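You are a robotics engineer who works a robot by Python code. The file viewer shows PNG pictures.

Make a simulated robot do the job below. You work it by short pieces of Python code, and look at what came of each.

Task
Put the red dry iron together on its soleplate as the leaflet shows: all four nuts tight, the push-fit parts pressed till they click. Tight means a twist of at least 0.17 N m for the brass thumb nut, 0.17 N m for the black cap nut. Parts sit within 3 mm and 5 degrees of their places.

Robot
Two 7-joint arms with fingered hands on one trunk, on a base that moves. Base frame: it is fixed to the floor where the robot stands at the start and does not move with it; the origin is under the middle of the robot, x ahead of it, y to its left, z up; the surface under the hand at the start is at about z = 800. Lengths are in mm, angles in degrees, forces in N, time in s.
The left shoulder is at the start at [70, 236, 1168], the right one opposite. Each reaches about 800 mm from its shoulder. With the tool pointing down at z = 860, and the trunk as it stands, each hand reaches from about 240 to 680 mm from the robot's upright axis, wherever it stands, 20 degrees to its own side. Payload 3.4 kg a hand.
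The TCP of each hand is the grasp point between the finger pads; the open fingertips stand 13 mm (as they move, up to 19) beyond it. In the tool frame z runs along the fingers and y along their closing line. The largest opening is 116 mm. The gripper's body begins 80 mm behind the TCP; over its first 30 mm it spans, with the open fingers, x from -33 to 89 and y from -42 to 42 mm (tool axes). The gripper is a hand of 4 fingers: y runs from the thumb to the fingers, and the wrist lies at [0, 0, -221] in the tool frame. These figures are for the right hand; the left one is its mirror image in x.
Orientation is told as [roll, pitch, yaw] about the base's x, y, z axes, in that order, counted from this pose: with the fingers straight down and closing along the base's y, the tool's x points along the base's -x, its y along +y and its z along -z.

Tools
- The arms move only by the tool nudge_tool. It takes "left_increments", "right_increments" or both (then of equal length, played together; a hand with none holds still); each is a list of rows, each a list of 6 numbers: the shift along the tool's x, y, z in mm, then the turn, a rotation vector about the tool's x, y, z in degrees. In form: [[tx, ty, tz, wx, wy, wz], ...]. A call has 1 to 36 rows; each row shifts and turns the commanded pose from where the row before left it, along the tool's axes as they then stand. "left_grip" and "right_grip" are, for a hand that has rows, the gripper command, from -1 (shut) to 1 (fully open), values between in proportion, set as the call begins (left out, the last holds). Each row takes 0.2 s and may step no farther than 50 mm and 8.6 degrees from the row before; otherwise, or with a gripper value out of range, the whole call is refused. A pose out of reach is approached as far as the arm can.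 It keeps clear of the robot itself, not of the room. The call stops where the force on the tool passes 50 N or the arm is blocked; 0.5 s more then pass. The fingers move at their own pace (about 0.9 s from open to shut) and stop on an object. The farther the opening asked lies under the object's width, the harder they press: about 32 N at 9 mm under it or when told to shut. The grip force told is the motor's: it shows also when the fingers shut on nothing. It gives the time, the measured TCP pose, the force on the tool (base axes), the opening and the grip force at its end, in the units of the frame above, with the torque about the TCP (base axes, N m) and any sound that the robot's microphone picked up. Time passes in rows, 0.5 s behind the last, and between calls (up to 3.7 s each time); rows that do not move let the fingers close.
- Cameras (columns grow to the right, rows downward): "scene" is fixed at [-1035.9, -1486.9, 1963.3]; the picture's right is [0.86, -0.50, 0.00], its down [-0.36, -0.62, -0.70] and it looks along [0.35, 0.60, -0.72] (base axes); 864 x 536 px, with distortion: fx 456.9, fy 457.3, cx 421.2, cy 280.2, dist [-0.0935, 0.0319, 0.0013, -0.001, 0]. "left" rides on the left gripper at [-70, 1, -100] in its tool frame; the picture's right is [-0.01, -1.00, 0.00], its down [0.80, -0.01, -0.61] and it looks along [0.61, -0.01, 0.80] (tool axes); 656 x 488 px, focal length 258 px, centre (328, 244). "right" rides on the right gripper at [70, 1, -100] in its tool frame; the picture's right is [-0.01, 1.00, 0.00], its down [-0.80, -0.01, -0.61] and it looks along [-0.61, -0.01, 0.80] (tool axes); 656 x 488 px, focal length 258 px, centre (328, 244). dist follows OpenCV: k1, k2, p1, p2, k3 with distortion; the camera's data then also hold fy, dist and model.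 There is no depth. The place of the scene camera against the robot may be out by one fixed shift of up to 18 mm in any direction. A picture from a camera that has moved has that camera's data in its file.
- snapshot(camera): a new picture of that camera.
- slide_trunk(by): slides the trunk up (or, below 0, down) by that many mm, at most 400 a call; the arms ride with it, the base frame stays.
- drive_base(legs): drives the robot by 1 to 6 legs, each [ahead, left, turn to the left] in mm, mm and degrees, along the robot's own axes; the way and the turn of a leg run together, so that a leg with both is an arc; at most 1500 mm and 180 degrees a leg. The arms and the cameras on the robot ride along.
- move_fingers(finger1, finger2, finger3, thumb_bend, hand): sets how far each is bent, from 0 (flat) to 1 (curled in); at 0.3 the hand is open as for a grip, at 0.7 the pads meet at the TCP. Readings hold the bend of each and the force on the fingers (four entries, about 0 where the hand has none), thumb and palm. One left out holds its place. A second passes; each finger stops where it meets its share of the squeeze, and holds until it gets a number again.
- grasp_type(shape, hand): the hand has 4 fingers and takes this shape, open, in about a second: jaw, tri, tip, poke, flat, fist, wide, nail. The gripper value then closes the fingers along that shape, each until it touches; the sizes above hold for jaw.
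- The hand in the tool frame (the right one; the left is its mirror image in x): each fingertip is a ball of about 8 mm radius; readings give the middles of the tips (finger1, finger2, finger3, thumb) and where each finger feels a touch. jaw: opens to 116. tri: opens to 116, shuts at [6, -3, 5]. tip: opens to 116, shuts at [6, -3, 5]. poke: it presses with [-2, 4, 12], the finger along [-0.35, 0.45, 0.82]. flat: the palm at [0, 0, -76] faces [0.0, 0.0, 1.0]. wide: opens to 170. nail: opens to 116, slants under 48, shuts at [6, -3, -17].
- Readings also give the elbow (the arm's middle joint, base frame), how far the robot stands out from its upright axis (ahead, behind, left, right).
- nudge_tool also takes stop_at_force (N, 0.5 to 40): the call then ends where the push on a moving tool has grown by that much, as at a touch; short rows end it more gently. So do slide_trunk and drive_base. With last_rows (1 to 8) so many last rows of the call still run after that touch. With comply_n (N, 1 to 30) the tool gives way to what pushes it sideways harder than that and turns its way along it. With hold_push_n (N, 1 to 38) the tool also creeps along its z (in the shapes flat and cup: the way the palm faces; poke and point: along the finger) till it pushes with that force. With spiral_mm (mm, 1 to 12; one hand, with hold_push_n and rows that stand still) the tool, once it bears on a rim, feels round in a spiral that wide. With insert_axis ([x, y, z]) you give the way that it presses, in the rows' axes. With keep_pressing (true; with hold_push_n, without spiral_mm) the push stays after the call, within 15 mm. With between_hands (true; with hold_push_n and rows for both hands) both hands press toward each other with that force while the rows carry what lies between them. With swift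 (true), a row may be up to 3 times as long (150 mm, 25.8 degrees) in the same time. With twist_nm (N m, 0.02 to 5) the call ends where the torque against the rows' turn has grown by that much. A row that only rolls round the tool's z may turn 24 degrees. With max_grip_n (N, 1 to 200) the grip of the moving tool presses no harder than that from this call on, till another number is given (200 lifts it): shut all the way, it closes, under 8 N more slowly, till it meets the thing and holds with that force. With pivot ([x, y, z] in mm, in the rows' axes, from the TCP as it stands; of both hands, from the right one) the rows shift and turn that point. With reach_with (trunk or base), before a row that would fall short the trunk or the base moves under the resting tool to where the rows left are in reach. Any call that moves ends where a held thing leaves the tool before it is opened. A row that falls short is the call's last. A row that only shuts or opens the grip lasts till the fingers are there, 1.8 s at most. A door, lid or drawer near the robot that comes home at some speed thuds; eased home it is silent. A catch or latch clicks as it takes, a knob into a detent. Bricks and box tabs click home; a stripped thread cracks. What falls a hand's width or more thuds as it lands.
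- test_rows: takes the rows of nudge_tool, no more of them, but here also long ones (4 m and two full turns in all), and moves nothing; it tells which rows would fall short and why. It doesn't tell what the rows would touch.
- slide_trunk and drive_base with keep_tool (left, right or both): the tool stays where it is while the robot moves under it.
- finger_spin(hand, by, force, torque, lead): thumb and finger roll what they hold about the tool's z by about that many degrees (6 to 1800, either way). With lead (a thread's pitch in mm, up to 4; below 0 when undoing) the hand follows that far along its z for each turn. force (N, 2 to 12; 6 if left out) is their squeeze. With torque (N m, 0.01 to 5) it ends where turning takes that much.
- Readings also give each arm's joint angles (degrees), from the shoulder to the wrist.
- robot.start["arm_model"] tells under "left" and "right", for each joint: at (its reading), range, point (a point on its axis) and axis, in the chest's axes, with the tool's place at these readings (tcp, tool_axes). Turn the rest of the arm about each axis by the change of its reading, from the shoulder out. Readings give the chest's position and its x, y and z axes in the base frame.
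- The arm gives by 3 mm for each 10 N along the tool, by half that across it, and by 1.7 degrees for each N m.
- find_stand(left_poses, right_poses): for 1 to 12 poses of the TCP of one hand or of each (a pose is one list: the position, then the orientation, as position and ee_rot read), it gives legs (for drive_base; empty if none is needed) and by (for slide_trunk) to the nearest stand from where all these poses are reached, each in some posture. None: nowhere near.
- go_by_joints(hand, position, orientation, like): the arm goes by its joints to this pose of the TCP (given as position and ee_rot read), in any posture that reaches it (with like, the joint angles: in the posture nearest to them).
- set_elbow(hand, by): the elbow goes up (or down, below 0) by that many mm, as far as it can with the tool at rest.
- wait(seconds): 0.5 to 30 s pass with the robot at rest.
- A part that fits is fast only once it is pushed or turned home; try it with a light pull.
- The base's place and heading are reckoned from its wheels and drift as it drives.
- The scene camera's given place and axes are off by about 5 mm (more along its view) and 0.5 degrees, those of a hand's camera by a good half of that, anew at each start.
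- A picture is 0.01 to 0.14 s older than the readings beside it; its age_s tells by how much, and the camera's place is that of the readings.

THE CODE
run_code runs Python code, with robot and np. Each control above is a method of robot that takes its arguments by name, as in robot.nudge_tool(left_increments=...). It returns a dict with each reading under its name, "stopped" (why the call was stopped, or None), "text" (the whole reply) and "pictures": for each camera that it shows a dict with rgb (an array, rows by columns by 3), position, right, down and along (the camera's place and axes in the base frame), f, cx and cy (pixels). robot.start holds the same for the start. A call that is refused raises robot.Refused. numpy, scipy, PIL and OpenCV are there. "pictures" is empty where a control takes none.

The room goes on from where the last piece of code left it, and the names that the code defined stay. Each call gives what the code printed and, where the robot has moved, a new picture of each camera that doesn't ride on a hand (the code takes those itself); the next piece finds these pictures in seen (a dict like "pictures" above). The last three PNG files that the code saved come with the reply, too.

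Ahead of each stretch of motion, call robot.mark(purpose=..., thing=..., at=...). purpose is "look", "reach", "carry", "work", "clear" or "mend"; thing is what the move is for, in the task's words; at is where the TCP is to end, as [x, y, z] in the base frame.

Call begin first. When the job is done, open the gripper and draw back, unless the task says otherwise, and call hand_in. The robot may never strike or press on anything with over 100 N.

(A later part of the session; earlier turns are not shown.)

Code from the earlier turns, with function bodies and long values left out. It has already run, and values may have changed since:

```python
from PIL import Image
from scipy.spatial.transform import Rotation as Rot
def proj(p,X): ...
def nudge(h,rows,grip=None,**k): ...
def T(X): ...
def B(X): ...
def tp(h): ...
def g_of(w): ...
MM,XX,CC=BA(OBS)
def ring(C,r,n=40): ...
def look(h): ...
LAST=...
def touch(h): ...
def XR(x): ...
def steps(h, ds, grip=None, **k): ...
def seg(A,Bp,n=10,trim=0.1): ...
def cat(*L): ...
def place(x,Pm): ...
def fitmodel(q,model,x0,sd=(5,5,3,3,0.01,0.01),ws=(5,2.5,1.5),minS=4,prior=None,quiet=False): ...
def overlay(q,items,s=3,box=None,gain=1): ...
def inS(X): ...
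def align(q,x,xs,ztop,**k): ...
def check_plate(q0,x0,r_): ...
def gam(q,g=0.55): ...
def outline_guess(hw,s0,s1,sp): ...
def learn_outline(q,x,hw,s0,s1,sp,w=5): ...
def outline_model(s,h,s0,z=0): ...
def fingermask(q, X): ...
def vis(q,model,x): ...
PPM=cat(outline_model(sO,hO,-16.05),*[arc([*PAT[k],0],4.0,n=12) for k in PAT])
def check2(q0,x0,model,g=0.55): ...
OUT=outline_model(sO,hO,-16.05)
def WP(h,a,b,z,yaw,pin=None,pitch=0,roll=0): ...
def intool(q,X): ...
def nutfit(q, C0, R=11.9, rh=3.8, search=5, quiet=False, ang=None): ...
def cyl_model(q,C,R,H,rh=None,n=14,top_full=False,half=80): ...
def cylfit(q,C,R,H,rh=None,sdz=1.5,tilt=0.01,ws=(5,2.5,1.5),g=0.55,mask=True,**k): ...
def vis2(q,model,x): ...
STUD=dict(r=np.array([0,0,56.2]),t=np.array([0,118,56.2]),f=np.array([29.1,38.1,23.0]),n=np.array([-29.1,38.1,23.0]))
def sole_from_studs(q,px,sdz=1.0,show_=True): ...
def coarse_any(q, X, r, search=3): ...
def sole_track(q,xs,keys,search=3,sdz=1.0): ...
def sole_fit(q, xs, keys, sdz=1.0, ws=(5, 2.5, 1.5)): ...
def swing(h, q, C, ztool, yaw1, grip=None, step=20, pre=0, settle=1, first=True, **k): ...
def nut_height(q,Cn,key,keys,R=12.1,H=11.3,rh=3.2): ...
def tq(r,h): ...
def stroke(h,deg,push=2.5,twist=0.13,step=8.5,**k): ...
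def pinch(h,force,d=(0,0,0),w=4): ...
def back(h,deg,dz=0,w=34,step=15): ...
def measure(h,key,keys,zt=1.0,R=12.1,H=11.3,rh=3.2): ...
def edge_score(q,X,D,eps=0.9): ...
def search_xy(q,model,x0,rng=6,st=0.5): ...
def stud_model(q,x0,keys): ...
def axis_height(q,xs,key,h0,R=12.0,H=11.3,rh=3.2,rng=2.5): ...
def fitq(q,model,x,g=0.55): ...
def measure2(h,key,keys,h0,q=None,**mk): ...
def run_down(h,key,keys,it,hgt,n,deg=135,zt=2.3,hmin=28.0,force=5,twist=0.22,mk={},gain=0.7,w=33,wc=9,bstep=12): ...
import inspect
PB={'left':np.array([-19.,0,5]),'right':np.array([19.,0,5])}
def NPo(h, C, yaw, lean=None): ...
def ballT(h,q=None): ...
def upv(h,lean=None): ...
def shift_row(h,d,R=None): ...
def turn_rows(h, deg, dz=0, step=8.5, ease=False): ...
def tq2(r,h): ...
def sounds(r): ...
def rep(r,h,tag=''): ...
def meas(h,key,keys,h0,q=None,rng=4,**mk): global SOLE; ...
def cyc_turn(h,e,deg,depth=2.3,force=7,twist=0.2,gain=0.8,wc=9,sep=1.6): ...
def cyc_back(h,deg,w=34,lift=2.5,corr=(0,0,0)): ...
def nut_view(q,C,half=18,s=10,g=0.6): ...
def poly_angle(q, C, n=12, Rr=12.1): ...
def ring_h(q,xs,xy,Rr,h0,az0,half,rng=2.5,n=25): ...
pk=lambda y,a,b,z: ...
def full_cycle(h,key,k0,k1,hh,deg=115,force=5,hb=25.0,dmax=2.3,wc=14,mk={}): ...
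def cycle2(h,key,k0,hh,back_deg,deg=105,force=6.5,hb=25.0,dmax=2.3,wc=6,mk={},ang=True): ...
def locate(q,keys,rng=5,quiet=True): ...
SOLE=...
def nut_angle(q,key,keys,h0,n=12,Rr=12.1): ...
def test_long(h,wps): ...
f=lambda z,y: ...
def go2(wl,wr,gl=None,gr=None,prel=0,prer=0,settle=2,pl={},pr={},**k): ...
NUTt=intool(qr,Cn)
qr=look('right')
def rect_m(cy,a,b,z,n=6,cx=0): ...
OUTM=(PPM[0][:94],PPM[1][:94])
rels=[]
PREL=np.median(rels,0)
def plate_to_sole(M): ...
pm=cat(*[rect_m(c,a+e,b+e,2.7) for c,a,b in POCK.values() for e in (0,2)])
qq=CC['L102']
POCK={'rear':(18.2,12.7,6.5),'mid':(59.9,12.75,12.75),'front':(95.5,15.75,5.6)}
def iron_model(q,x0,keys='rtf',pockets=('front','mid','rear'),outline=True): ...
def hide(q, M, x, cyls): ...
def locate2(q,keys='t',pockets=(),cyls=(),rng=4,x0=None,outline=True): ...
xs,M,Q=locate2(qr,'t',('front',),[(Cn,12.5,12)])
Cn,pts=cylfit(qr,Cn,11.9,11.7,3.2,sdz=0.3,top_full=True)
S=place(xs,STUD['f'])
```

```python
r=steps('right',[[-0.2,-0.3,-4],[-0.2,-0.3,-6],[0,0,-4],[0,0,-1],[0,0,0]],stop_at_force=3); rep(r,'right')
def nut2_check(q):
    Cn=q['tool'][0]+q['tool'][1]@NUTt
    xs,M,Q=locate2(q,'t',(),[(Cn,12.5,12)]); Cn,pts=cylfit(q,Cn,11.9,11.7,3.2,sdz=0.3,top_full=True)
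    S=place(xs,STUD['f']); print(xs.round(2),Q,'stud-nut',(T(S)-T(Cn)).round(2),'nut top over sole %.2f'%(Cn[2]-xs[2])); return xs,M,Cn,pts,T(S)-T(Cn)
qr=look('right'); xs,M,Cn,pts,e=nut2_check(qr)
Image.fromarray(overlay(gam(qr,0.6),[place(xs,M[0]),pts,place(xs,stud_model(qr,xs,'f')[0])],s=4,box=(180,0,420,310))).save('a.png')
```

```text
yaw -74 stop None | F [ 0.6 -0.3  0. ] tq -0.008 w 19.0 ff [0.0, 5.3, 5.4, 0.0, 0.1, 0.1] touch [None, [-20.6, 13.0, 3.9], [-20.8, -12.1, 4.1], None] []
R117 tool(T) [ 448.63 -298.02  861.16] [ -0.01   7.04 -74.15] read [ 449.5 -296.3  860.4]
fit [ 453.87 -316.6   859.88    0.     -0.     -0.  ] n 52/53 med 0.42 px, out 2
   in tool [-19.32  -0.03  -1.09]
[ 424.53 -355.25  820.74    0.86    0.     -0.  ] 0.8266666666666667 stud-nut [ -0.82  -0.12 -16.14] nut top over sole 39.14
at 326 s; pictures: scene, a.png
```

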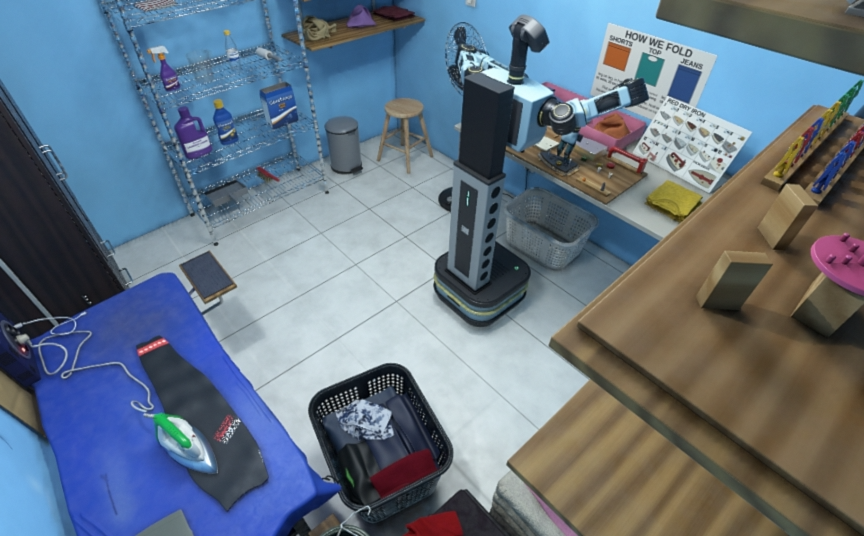

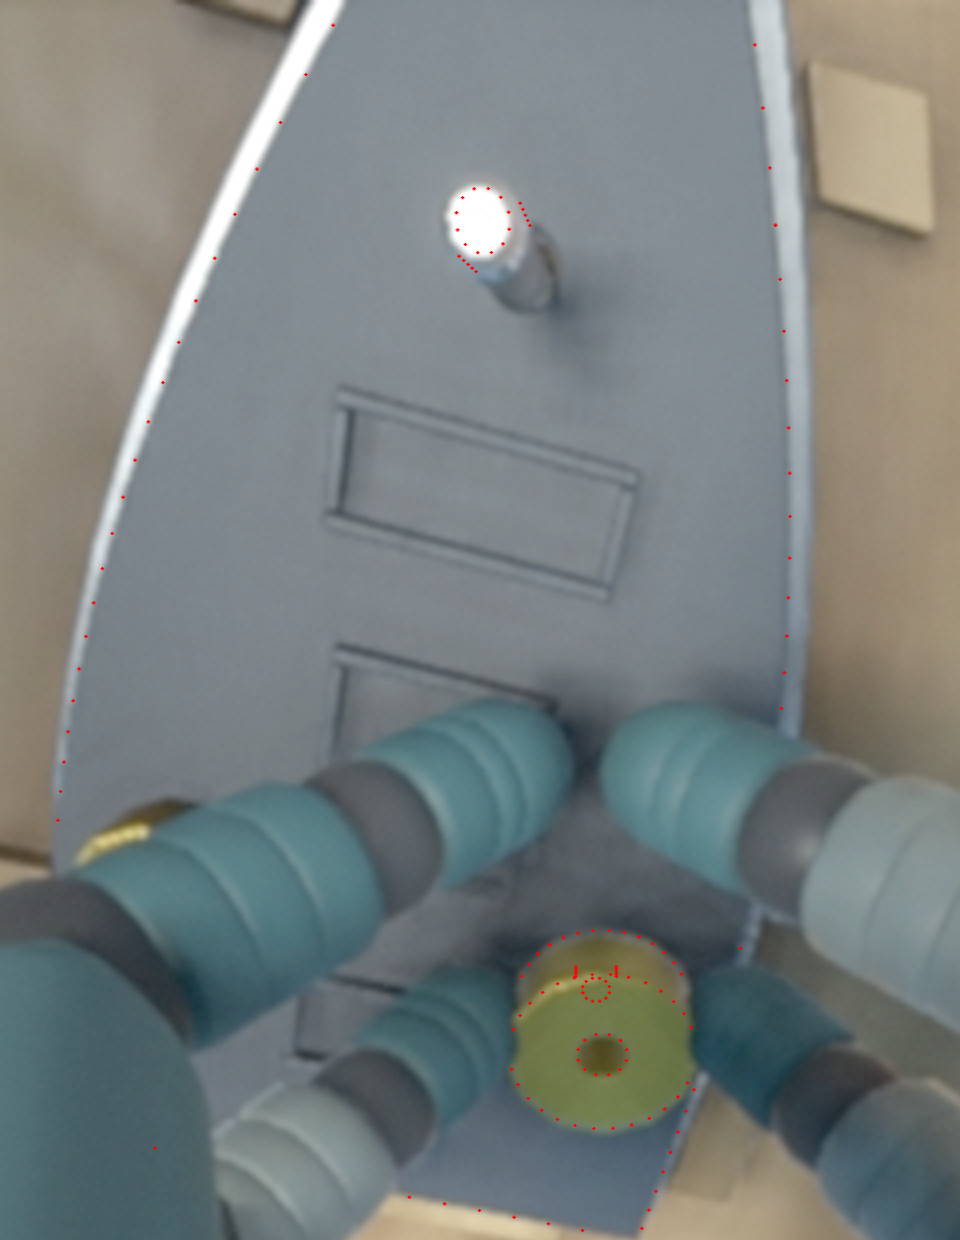

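```python
r=steps('right',[[-0.7,-0.4,-1.5],[0,0,-1.5]]+[[0,0,-1]]*8,stop_at_force=2.5); rep(r,'right'); print(tp('right'))
qr=look('right'); xs,M,Cn,pts,e=nut2_check(qr)
Image.fromarray(overlay(gam(qr,0.6),[place(xs,M[0]),pts,place(xs,stud_model(qr,xs,'f')[0])],s=4,box=(180,0,420,310))).save('a.png')
```

```text
yaw -74 stop stopped in row 7 (right hand): the force on the tool changed by as much as was asked; the commanded pose now lies on the row's line, as far along as the tool got | F [-0.4  1.9  0.2] tq 0.007 w 19.1 ff [0.0, 5.7, 6.6, 0.0, 0.0, 0.1] touch [None, [-19.9, 12.6, 3.4], [-20.9, -12.9, 4.0], None] []
(array([ 449.21014803, -298.71876892,  855.3       ]), array([ -0.1,   7.2, -74.2]))
R118 tool(T) [ 448.13 -298.09  854.75] [ -0.05   7.09 -74.11] read [ 449.2 -298.7  855.3]
fit [ 453.43 -316.93  853.03   -0.     -0.     -0.  ] n 53/53 med 0.54 px, out 11
   in tool [-19.63  -0.06  -0.7 ]
[ 424.95 -355.36  819.82    0.9     0.     -0.  ] 0.8108108108108109 stud-nut [  0.02   0.12 -10.2 ] nut top over sole 33.21
at 330 s; pictures: scene, a.png
```

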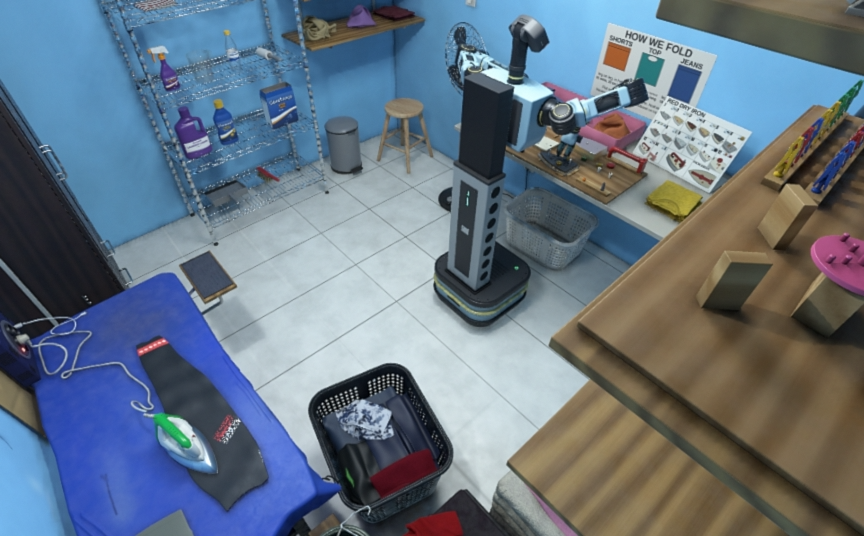

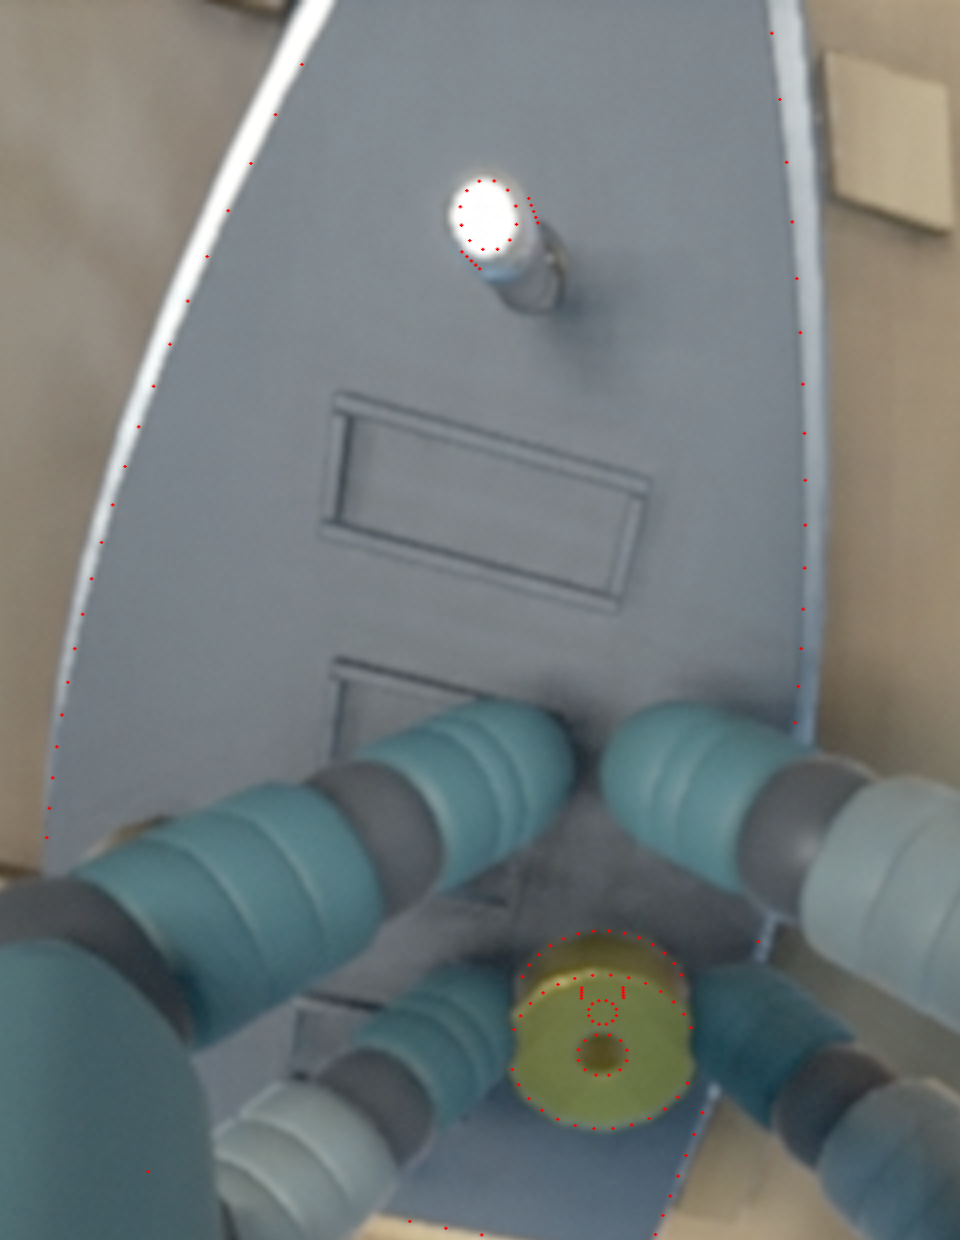

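```python
robot.mark(purpose='work',thing='second brass thumb nut',at=f(849,-172)[0].round(1).tolist())
r=nudge('right',[shift_row('right',[0,0.4,0])]+turn_rows('right',98,0),pivot=PB['right'].tolist(),hold_push_n=2.5,insert_axis=(-upv('right')).tolist()); rep(r,'right','turn'); print(tp('right'),r['text'][:300])
qr=look('right'); Cn=qr['tool'][0]+qr['tool'][1]@NUTt
xs,M,Q=locate2(qr,'rt',(),[(Cn,12.5,12)]); hh=axis_height(qr,xs,'f',32.5,H=11.7); print(xs.round(2),Q,hh)
Image.fromarray(overlay(gam(qr,0.6),[place(xs,M[0]),ring(place(xs,STUD['f']*[1,1,0]+[0,0,hh]),12)],s=3,box=(60,60,600,390))).save('a.png')
```

```text
turn yaw -171 stop None | F [0.9 0.  1.3] tq 0.008 w 15.6 ff [0.1, 5.3, 5.3, 0.1, 0.1, 0.1] touch [None, [-18.2, 12.4, 3.0], [-18.1, -10.7, 2.9], None] []
(array([ 472.01066781, -313.00814601,  853.        ]), array([   0.1,    6.8, -170.7])) clock: 332.7
left_position: [378.4, 67.9, 906.9]
left_ee_rot: [-0.2, 7.0, -37.4]
left_force: [-0.1, 1.2, -0.6]
left_torque: [-0.01, 0.02, 0.02]
left_grip_width: 37.6
left_finger_force: 0.0
left_shape: tip
left_bend: [0.57, 0.57, 0.57, 0.57]
left_finger forces: [0.0, 0.1, 0.0, 0.0, 0.0, 0.1]
left_fin
R119 tool(T) [ 469.93 -313.17  853.79] [   0.11    6.81 -170.73] read [ 472. -313.  853.]
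[ 422.47 -355.55  820.75    0.71    0.      0.  ] 0.6129032258064516 31.749999999999993
at 333 s; pictures: scene, a.png
```

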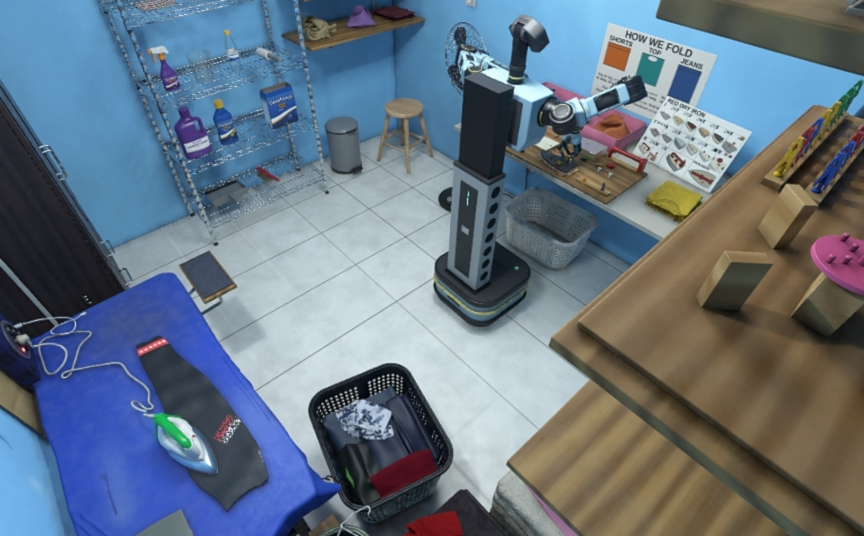

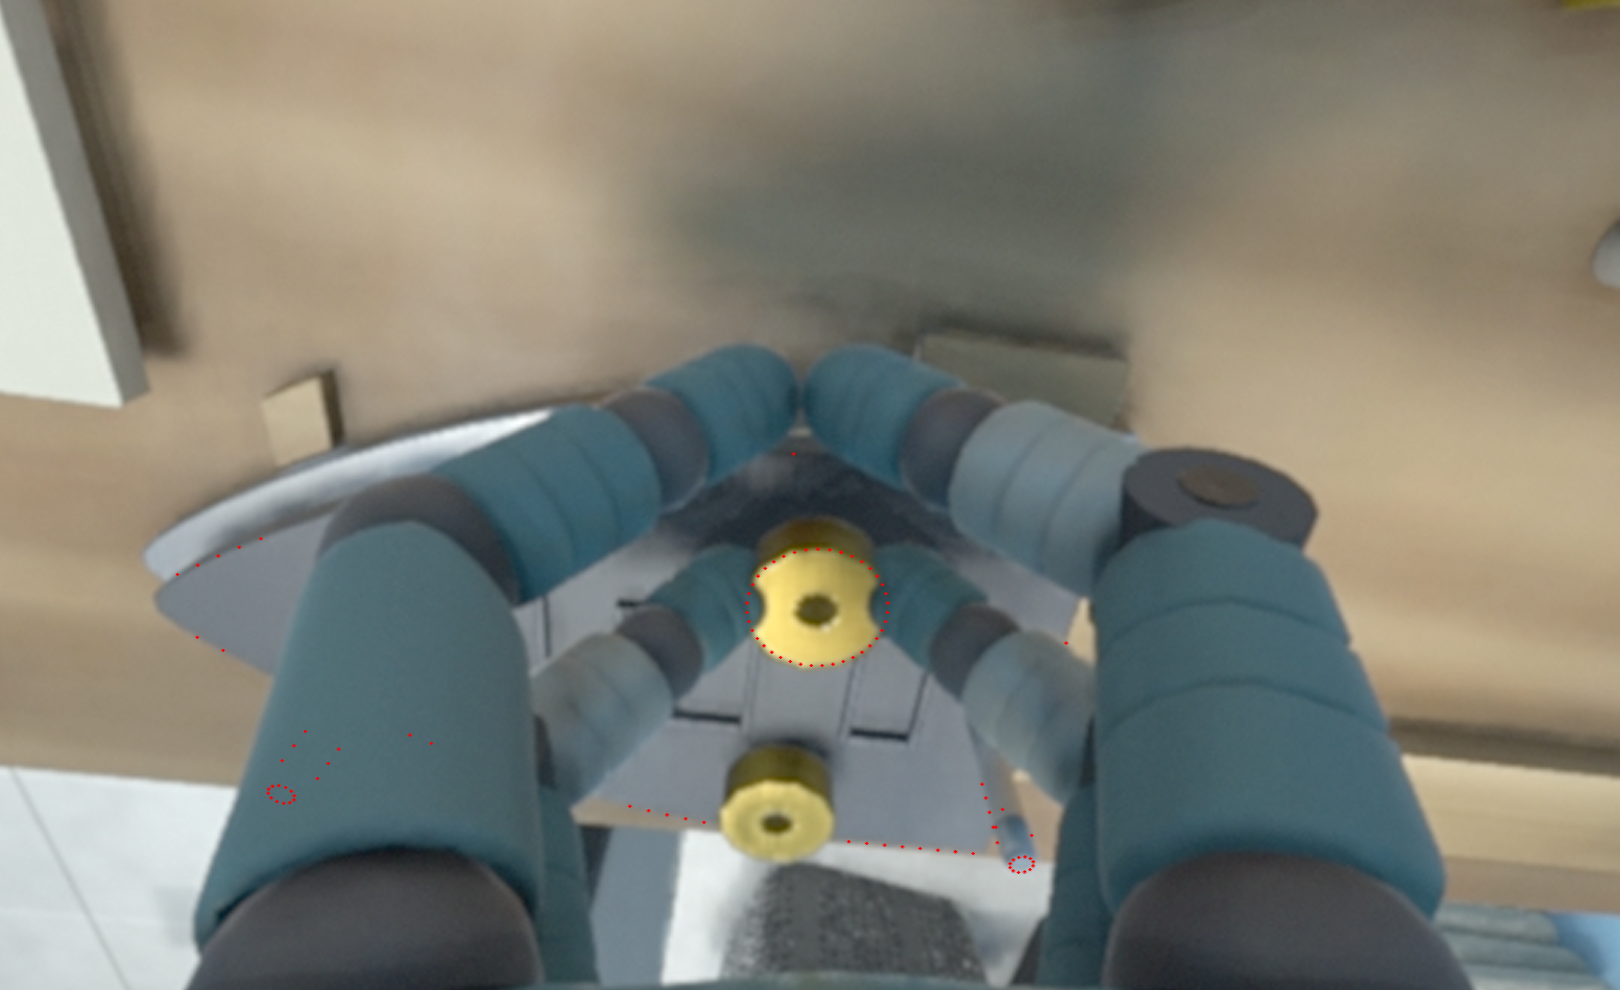

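```python
def measR(h0,q=None,rng=1.6):
    import io,contextlib
    if q is None:
        with contextlib.redirect_stdout(io.StringIO()): q=look('right')
    Cn=place(SOLR,STUD['f']*[1,1,0]+[0,0,h0])
    xs,M,Q=locate2(q,'t',(),[(Cn,13.5,12)],x0=SOLR,rng=3.2); hh=axis_height(q,xs,'f',h0,H=11.7,rng=rng)
    C=T(place(xs,STUD['f']*[1,1,0]+[0,0,hh])); e=C-ballT('right',q)
    a,c=poly_angle(q,B(C)) if ANG else (0,0)
    print(q['name'],'sole',xs[:4].round(1),'Q %.2f height %.2f angle %.1f nut-balls'%(Q,hh,a-xs[3]),e.round(2)); q['xs']=xs; q['C']=B(C)
    return q,e,hh,Q
SOLR=np.array([424.7,-355.4,820.4,0.9,0,0.]); ANG=True
r=cyc_back('right',97,lift=1.5)
qr,e,hh,Q=measR(32.3)
Image.fromarray(overlay(gam(qr,0.6),[ring(qr['C'],12)],s=4,box=(180,0,420,310))).save('a.png')
```

```text
back  yaw -74 stop None | F [0.5 0.  0.2] tq -0.039 w 34.1 ff [0.1, 0.0, 0.0, 0.1, 0.2, 0.1] touch None []
R120 sole [ 425.3 -356.2  821.5    0.9] Q 0.76 height 32.65 angle 24.6 nut-balls [ 0.47 -0.18  7.82]
at 337 s; pictures: scene, a.png
```

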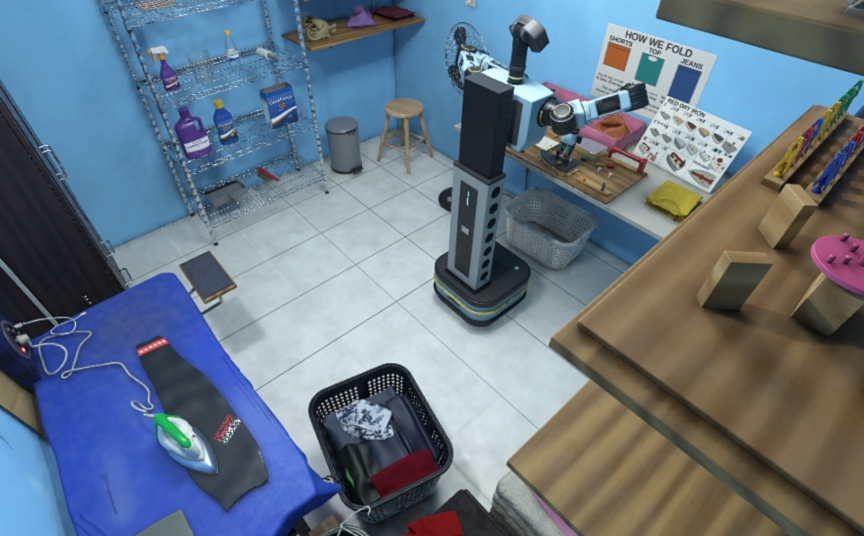

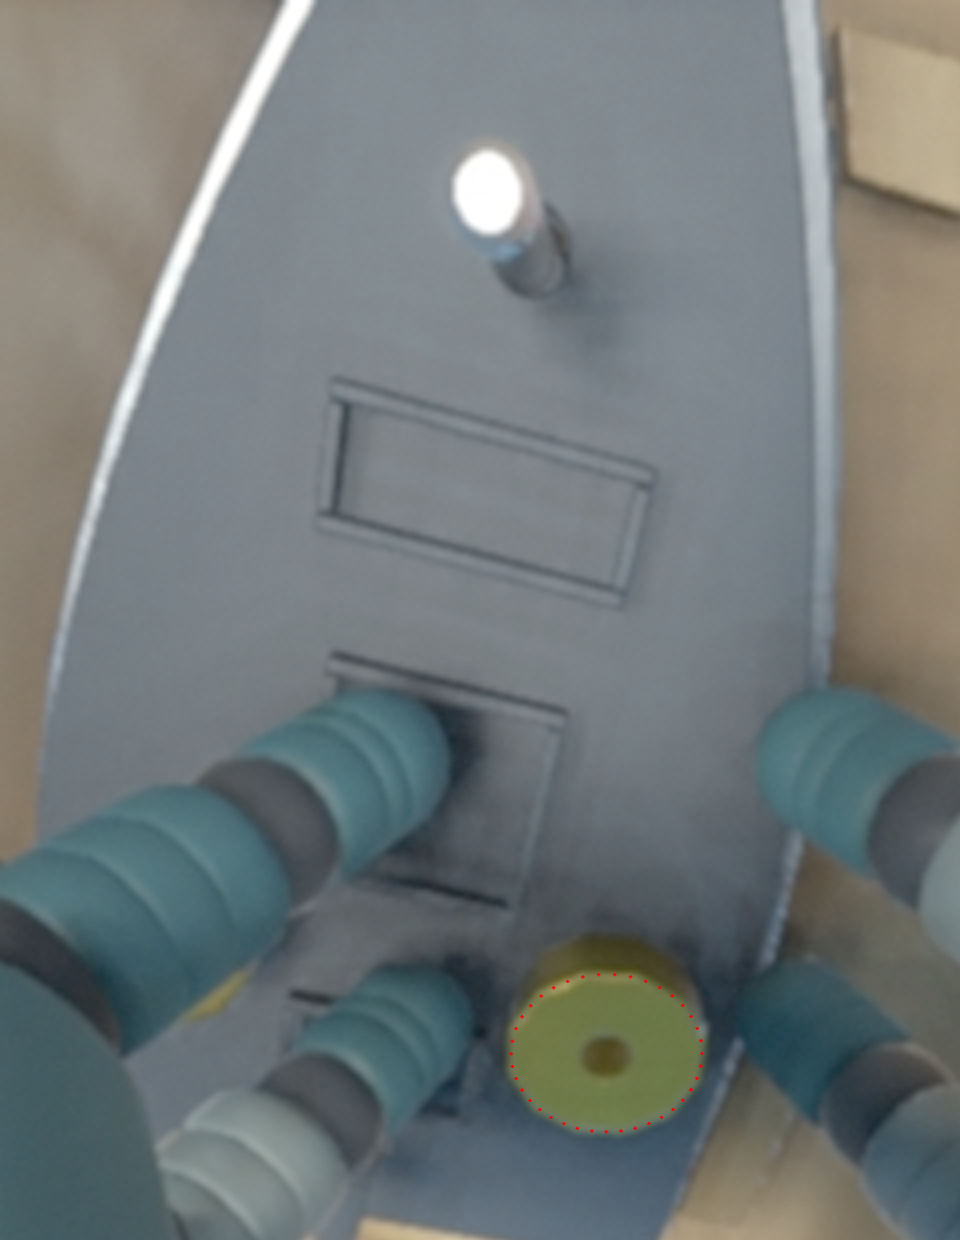

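```python
def strokeR(e,hh,deg,force=6,push=None,wc=8,hb=25.4,dmax=4.2):
    h='right'; depth=min(dmax,hh-deg/360-hb)
    d=np.r_[0.8*e[:2],0.9*(e[2]-depth)]
    if np.linalg.norm(d)>1.8: nudge(h,[shift_row(h,d)]); rows=[[0.]*6]*2
    else: rows=[shift_row(h,d),[0.]*6]
    r=nudge(h,rows,g_of(wc),max_grip_n=force)
    k=dict(hold_push_n=push,insert_axis=(-upv(h)).tolist()) if push else {}
    r=nudge(h,turn_rows(h,deg,0 if push else -deg/360),pivot=PB[h].tolist(),**k); rep(r,h,'turn '); return r
def backR(to=-68,dz=0):
    h='right'; deg=to-tp(h)[1][2]; deg=deg%360; u=upv(h); lift=1.5
    rows=[[*(u*(lift+dz)*0.6).tolist(),0,0,0],[*(u*(lift+dz)*0.4).tolist(),0,0,0]]+turn_rows(h,-deg)
    for k in (-1,-2): rows[k]=[*(np.array(rows[k][:3])-u*lift/2).tolist(),*rows[k][3:]]
    r=nudge(h,rows+[[0.]*6],g_of(34),pivot=PB[h].tolist(),stop_at_force=5)
    if r['stopped']: rep(r,h,'back ')
    return r
hh=32.65; t0=LAST['clock']
for i in range(3):
    deg=171+tp('right')[1][2]
    r=strokeR(e,hh,deg,push=2.0 if i<2 else None)
    if tq2(r,'right')>0.09 or np.hypot(*r['right_force'][:2])>7: print('check'); break
    r=backR(dz=1.5 if i<2 else 0)
    qr,e,h_,Q=measR(hh-0.28)
    if r['stopped'] or Q<0.6 or np.hypot(*e[:2])>3.2: print('check2'); break
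    hh=0.5*(hh-0.28)+0.5*h_; e[2]+=hh-h_
print(LAST['clock']-t0)
Image.fromarray(overlay(gam(qr,0.6),[ring(qr['C'],12)],s=4,box=(180,0,420,310))).save('a.png')
```

```text
turn  yaw -171 stop None | F [ 1.1 -1.   1.6] tq 0.009 w 13.4 ff [0.0, 5.2, 4.1, 0.1, 0.1, 0.1] touch [None, [-19.1, 11.8, 4.1], [-17.9, -12.2, 4.6], None] []
R121 sole [ 425.1 -355.4  819.     1. ] Q 0.78 height 32.17 angle 2.5 nut-balls [-0.21 -0.17  5.22]
turn  yaw -171 stop None | F [-1.9  0.2  1. ] tq 0.020 w 11.4 ff [0.0, 5.5, 5.8, 0.1, 0.1, 0.0] touch [None, [-18.3, 10.3, 4.3], [-17.9, -12.0, 4.0], None] []
R122 sole [ 422.9 -355.6  819.9    0.9] Q 0.75 height 32.09 angle 2.6 nut-balls [-0.8   0.91  5.35]
turn  yaw -171 stop None | F [ 0.1 -0.7 -1.4] tq -0.003 w 19.9 ff [0.0, 4.7, 3.9, 0.1, 0.0, 0.0] touch [None, [-18.1, 12.1, 5.1], [-18.7, -10.5, 3.1], None] []
R123 sole [ 423.2 -354.9  820.     1.1] Q 0.76 height 31.91 angle 27.4 nut-balls [ 0.47 -0.64  4.2 ]
29.599999999999966
at 366 s; pictures: scene, a.png
```

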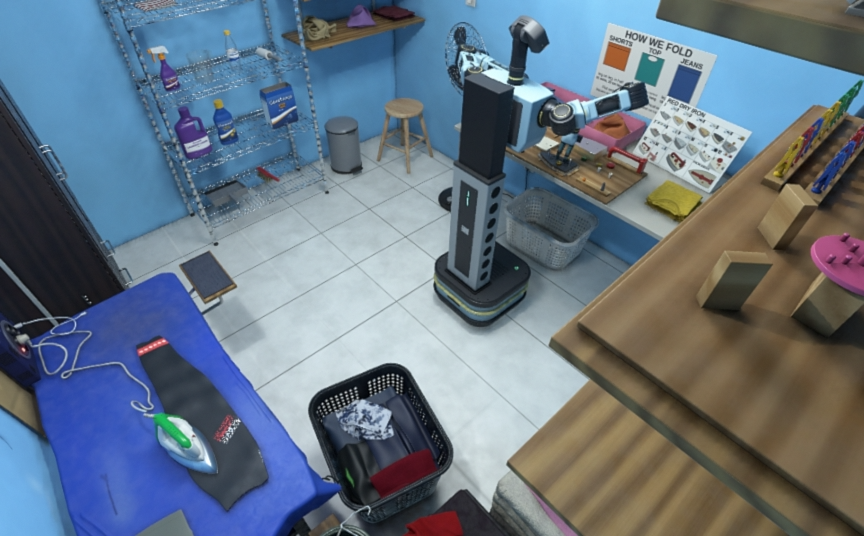

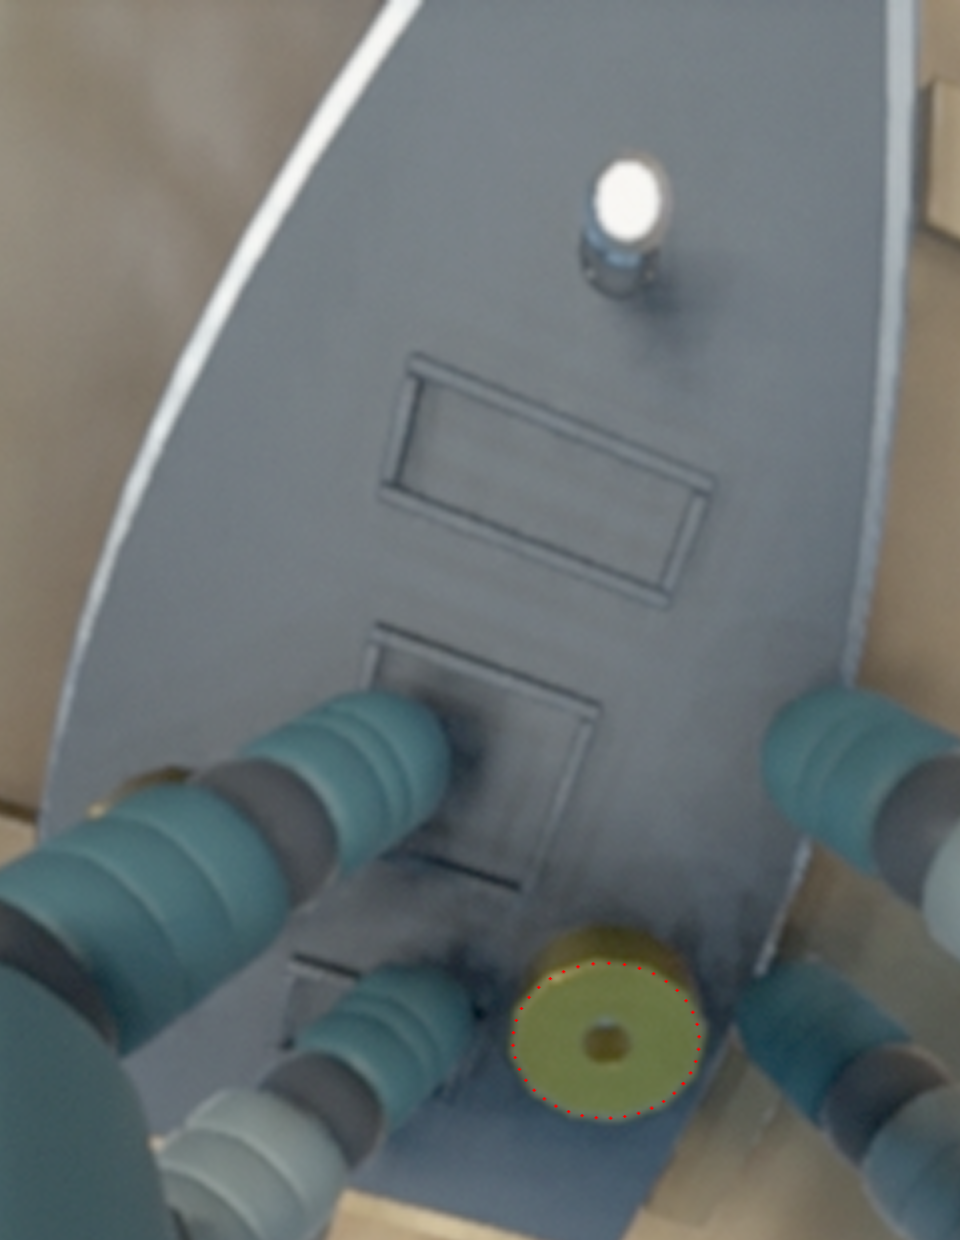

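```python
ANG=False
def runR(n,hstop=28.3):
    global hh,e,qr
    for i in range(n):
        deg=171+tp('right')[1][2]
        r=strokeR(e,hh,deg)
        if tq2(r,'right')>0.09 or np.hypot(*r['right_force'][:2])>7: print('check'); return
        r=backR()
        qr,e,h_,Q=measR(hh-0.28)
        if r['stopped'] or Q<0.6 or np.hypot(*e[:2])>3.2: print('check2'); return
        hh=0.6*(hh-0.28)+0.4*h_; e[2]+=hh-h_
        if hh<hstop: print('low',hh); return
t0=LAST['clock']; runR(7); print(hh,LAST['clock']-t0)
Image.fromarray(overlay(gam(qr,0.6),[ring(qr['C'],12)],s=4,box=(180,0,420,310))).save('a.png')
```

```text
turn  yaw -171 stop None | F [ 1.3  0.1 -2.4] tq 0.038 w 20.4 ff [0.0, 3.5, 4.3, 0.0, 0.0, 0.1] touch [None, [-18.6, 12.6, 4.1], [-19.5, -11.7, 4.1], None] []
R124 sole [ 423.  -355.1  819.9    1. ] Q 0.71 height 31.75 angle -1.0 nut-balls [ 0.53 -0.31  3.84]
turn  yaw -171 stop None | F [ 1.  -0.8 -1. ] tq 0.023 w 15.3 ff [0.1, 4.6, 3.4, 0.0, 0.1, 0.0] touch [None, [-19.0, 11.3, 4.5], [-18.2, -11.0, 4.4], None] []
R125 sole [ 424.3 -355.6  819.4    1. ] Q 0.76 height 31.50 angle -1.0 nut-balls [-0.28  0.13  4.17]
turn  yaw -171 stop None | F [-0.2 -0.2 -1.1] tq -0.002 w 16.5 ff [0.0, 4.3, 4.8, 0.0, 0.1, 0.1] touch [None, [-17.7, 11.4, 4.6], [-18.3, -11.4, 4.2], None] []
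R126 sole [ 424.3 -355.5  819.4    1.1] Q 0.78 height 31.28 angle -1.1 nut-balls [-0.09  0.2   3.98]
turn  yaw -171 stop None | F [-0.  -0.8 -0.1] tq 0.016 w 20.3 ff [0.1, 4.9, 3.6, 0.1, 0.0, 0.0] touch [None, [-18.1, 12.2, 3.9], [-19.2, -10.9, 3.8], None] []
R127 sole [ 424.5 -355.9  820.2    1. ] Q 0.77 height 31.11 angle -1.0 nut-balls [-0.07  0.53  3.06]
turn  yaw -171 stop None | F [-1.5  0.1  1.2] tq 0.025 w 15.1 ff [0.0, 4.1, 4.5, 0.0, 0.0, 0.0] touch [None, [-19.3, 11.3, 3.4], [-18.2, -12.1, 3.8], None] []
back  yaw -71 stop stopped in row 16 (right hand): the force on the tool changed by as much as was asked; the commanded pose now lies on the row's line, as far along as the tool got | F [-0.   0.4 -0.2] tq -0.012 w 34.5 ff [0.1, 0.0, 0.7, 0.1, 0.0, 0.0] touch [None, None, [-22.6, -28.1, 12.7], None] []
R128 sole [ 424.4 -355.6  820.9    0.6] Q 0.76 height 30.96 angle -0.6 nut-balls [ 0.72 -0.49  4.39]
check2
30.994999999999994 60.200000000000045
at 427 s; pictures: scene, a.png
```

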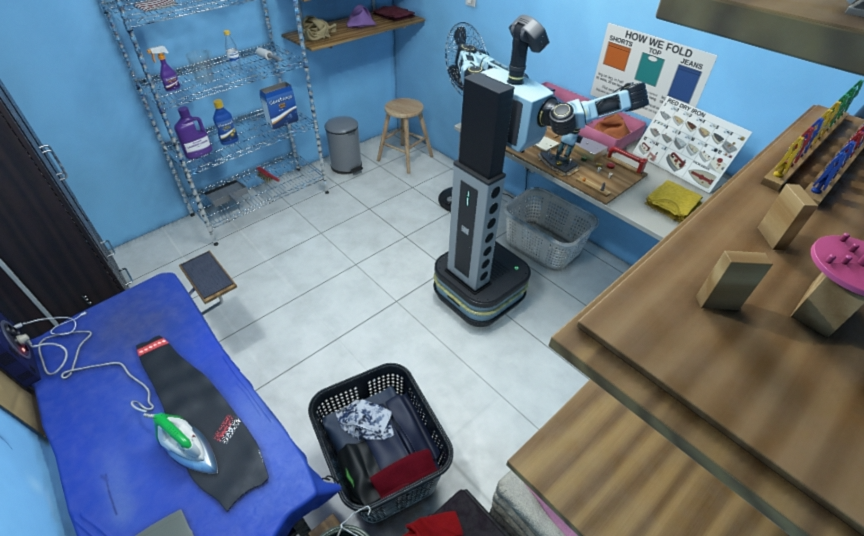

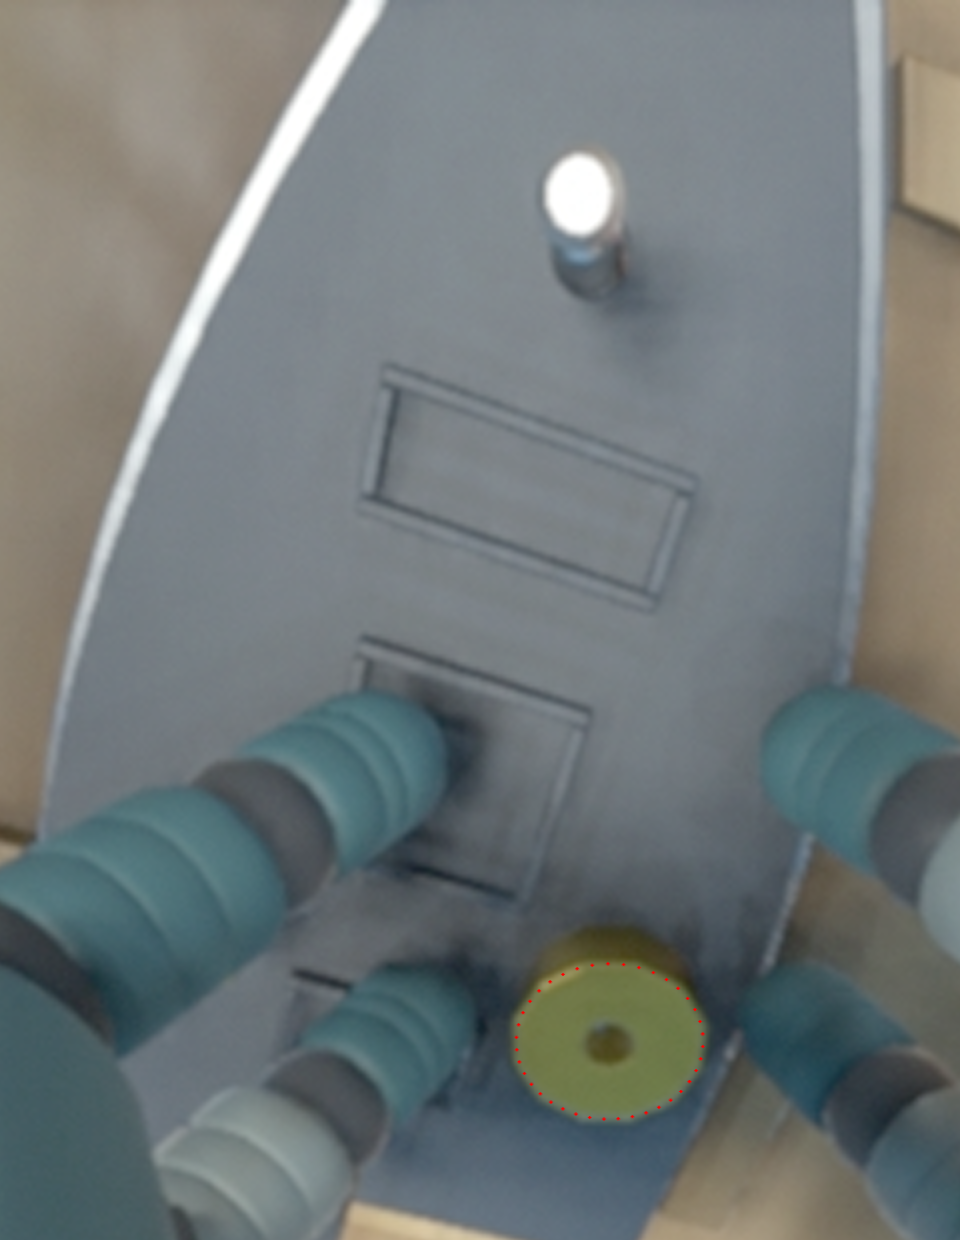

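```python
def strokeR(e,hh,deg,force=7.5,wc=6,hb=26.4,dmax=2.8):
    h='right'; depth=min(dmax,hh-deg/360-hb)
    zb=0.5*(hh-e[2])+0.5*(ballT(h)[2]-820.1)      # height of the tips over the soleplate, from picture and reading
    d=np.r_[0.8*e[:2],0.9*(hh-depth-zb)]
    if np.linalg.norm(d)>1.8: nudge(h,[shift_row(h,d)]); rows=[[0.]*6]*2
    else: rows=[shift_row(h,d),[0.]*6]
    r=nudge(h,rows,g_of(wc),max_grip_n=force); print('   pinch',r[h+'_grip_width'],r[h+'_finger forces'][1:3],'tips at %.1f'%zb,end=' ')
    r=nudge(h,turn_rows(h,deg,-deg/360*0.8),pivot=PB[h].tolist()); rep(r,h,'turn '); return r
def backR(to=-72,lift=2.0):
    h='right'; deg=(to-tp(h)[1][2])%360; u=upv(h)
    rows=[[*(u*lift*0.6).tolist(),0,0,0],[*(u*lift*0.4).tolist(),0,0,0]]+turn_rows(h,-deg)
    rows[-1]=[*(np.array(rows[-1][:3])-u*lift).tolist(),*rows[-1][3:]]
    r=nudge(h,rows+[[0.]*6],g_of(33),pivot=PB[h].tolist(),stop_at_force=5)
    if r['stopped']: rep(r,h,'back ')
    return r
def runR(n,hstop=28.3,**k):
    global hh,e,qr
    for i in range(n):
        deg=171+tp('right')[1][2]
        r=strokeR(e,hh,deg,**k)
        if tq2(r,'right')>0.09 or np.hypot(*r['right_force'][:2])>7: print('check'); return
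        r=backR(-72 if hh>30.4 else -83)
        qr,e,h_,Q=measR(hh-0.22)
        if r['stopped'] or Q<0.6 or np.hypot(*e[:2])>3.2: print('check2'); return
        hh=0.4*(hh-0.22)+0.6*h_; e[2]+=hh-h_
        if hh<hstop: print('low',hh); return
t0=LAST['clock']; runR(7); print(hh,LAST['clock']-t0)
Image.fromarray(overlay(gam(qr,0.6),[ring(qr['C'],12)],s=4,box=(180,0,420,310))).save('a.png')
```

```text
pinch 12.9 [6.7, 7.3] tips at 27.2 turn  yaw -171 stop None | F [-0.2  0.7 -0.2] tq 0.004 w 10.2 ff [0.0, 6.3, 7.5, 0.1, 0.0, 0.0] touch [None, [-18.7, 12.5, 3.6], [-19.3, -11.3, 4.8], None] []
R129 sole [ 424.6 -355.3  819.6    0.8] Q 0.80 height 30.12 angle -0.8 nut-balls [-0.01  0.16  2.32]
   pinch 11.3 [7.8, 7.8] tips at 27.4 turn  yaw -171 stop None | F [0.5 0.  1. ] tq 0.019 w 8.6 ff [0.0, 6.6, 6.7, 0.1, 0.0, 0.0] touch [None, [-19.4, 11.6, 4.0], [-18.3, -12.3, 4.2], None] []
R130 sole [ 425.  -356.8  819.5    0.8] Q 0.67 height 29.16 angle -0.8 nut-balls [ 0.25 -0.15  1.78]
   pinch 16.7 [6.3, 5.8] tips at 27.9 turn  yaw -171 stop None | F [-0.6  0.4  0.8] tq 0.009 w 10.9 ff [0.0, 6.4, 6.7, 0.0, 0.1, 0.0] touch [None, [-18.5, 12.2, 4.0], [-18.0, -12.3, 3.8], None] []
R131 sole [ 424.4 -355.   821.     1. ] Q 0.69 height 29.34 angle -1.0 nut-balls [-0.13 -0.35  3.18]
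   pinch 10.2 [7.1, 8.4] tips at 26.4 turn  yaw -171 stop None | F [0.8 0.4 1.5] tq 0.005 w 6.3 ff [0.1, 5.2, 5.8, 0.0, 0.0, 0.0] touch [None, [-18.7, 11.2, 4.2], [-17.6, -12.3, 5.2], None] []
R132 sole [ 424.3 -356.1  820.3    1.2] Q 0.70 height 30.22 angle -1.2 nut-balls [-0.86  1.23  4.56]
   pinch 12.0 [7.6, 6.3] tips at 25.9 turn  yaw -171 stop None | F [ 2.4 -2.2 -1.3] tq 0.033 w 9.0 ff [0.1, 7.7, 5.9, 0.0, 0.0, 0.0] touch [None, [-18.7, 11.7, 4.5], [-18.0, -11.6, 4.4], None] []
R133 sole [ 423.4 -355.6  820.5    1.1] Q 0.70 height 29.91 angle -1.1 nut-balls [0.42 0.76 3.57]
   pinch 11.0 [6.9, 7.6] tips at 26.9 turn  yaw -171 stop None | F [ 2.1  0.8 -1.1] tq 0.038 w 10.8 ff [0.0, 6.3, 6.5, 0.0, 0.0, 0.0] touch [None, [-19.8, 12.6, 4.4], [-17.8, -11.6, 3.4], None] []
R134 sole [ 423.  -354.8  818.6    1. ] Q 0.73 height 29.66 angle -1.0 nut-balls [ 0.12 -0.52  2.53]
   pinch 11.7 [7.5, 6.8] tips at 27.6 turn  yaw -171 stop None | F [ 2.7 -0.5 -1.7] tq 0.044 w 9.9 ff [0.0, 6.7, 5.3, 0.0, 0.0, 0.1] touch [None, [-19.2, 11.4, 4.2], [-18.0, -10.7, 3.3], None] []
R135 sole [ 422.8 -355.1  818.8    1.2] Q 0.76 height 29.05 angle -1.2 nut-balls [-0.45 -0.47  2.28]
29.185000000000006 50.89999999999998
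at 478 s; pictures: scene, a.png
```

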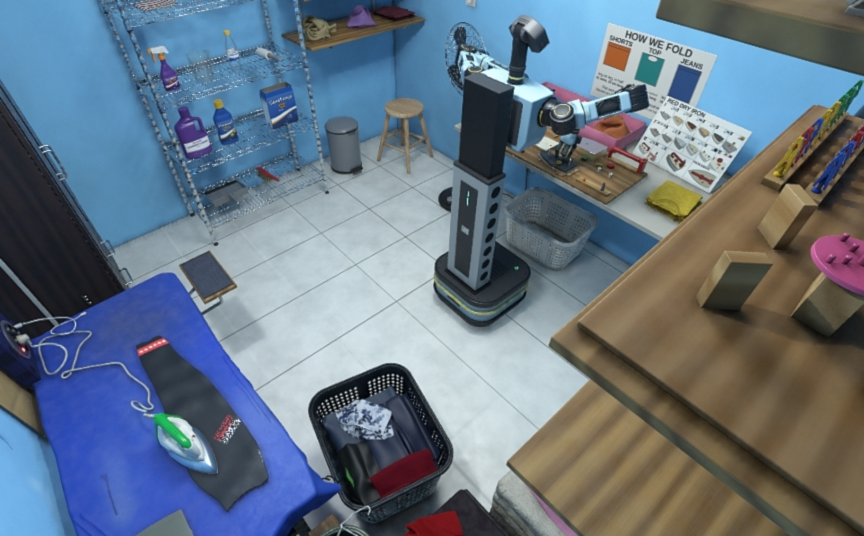

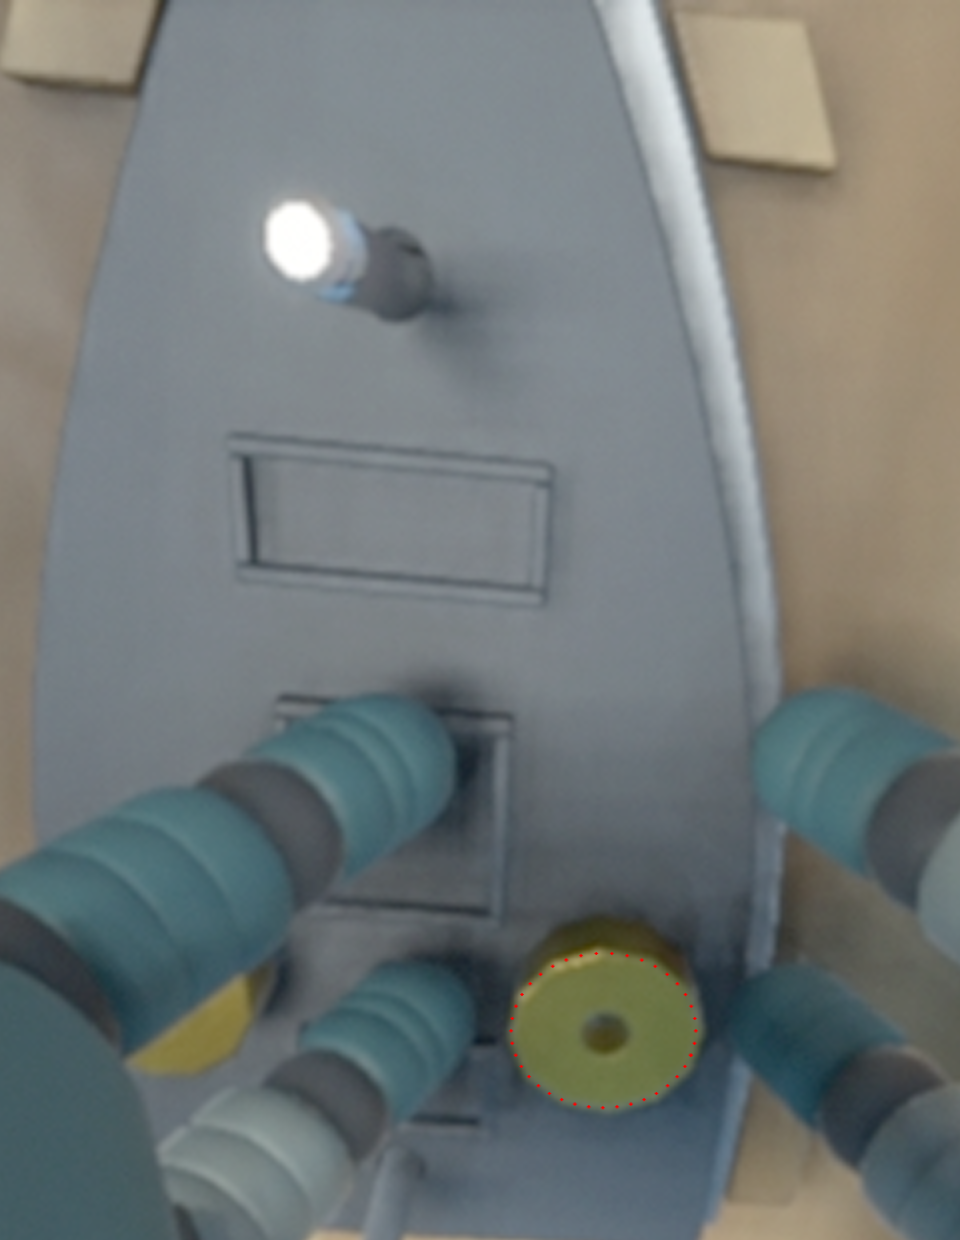

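```python
hh=29.4; t0=LAST['clock']; runR(5,hstop=27,hb=26.2); print(hh,LAST['clock']-t0)
Image.fromarray(overlay(gam(qr,0.6),[ring(qr['C'],12)],s=4,box=(180,0,420,310))).save('a.png')
```

```text
pinch 18.3 [6.2, 5.8] tips at 26.5 turn  yaw -171 stop None | F [ 3.2  1.  -0.4] tq 0.049 w 13.1 ff [0.0, 6.6, 6.4, 0.0, 0.0, 0.0] touch [None, [-18.6, 12.4, 3.6], [-17.6, -10.5, 4.2], None] []
R136 sole [ 425.5 -355.6  821.9    1. ] Q 0.76 height 28.48 angle -1.0 nut-balls [ 0.16 -0.52  3.08]
   pinch 20.4 [6.2, 5.5] tips at 25.8 turn  yaw -171 stop None | F [ 0.7 -1.8 11.1] tq 0.135 w 12.3 ff [0.1, 15.4, 10.7, 0.0, 0.1, 0.0] touch [None, [-20.8, 12.0, 10.1], [-16.2, -10.5, 10.2], None] []
check
28.76 19.600000000000023
at 497 s; pictures: scene, a.png
```

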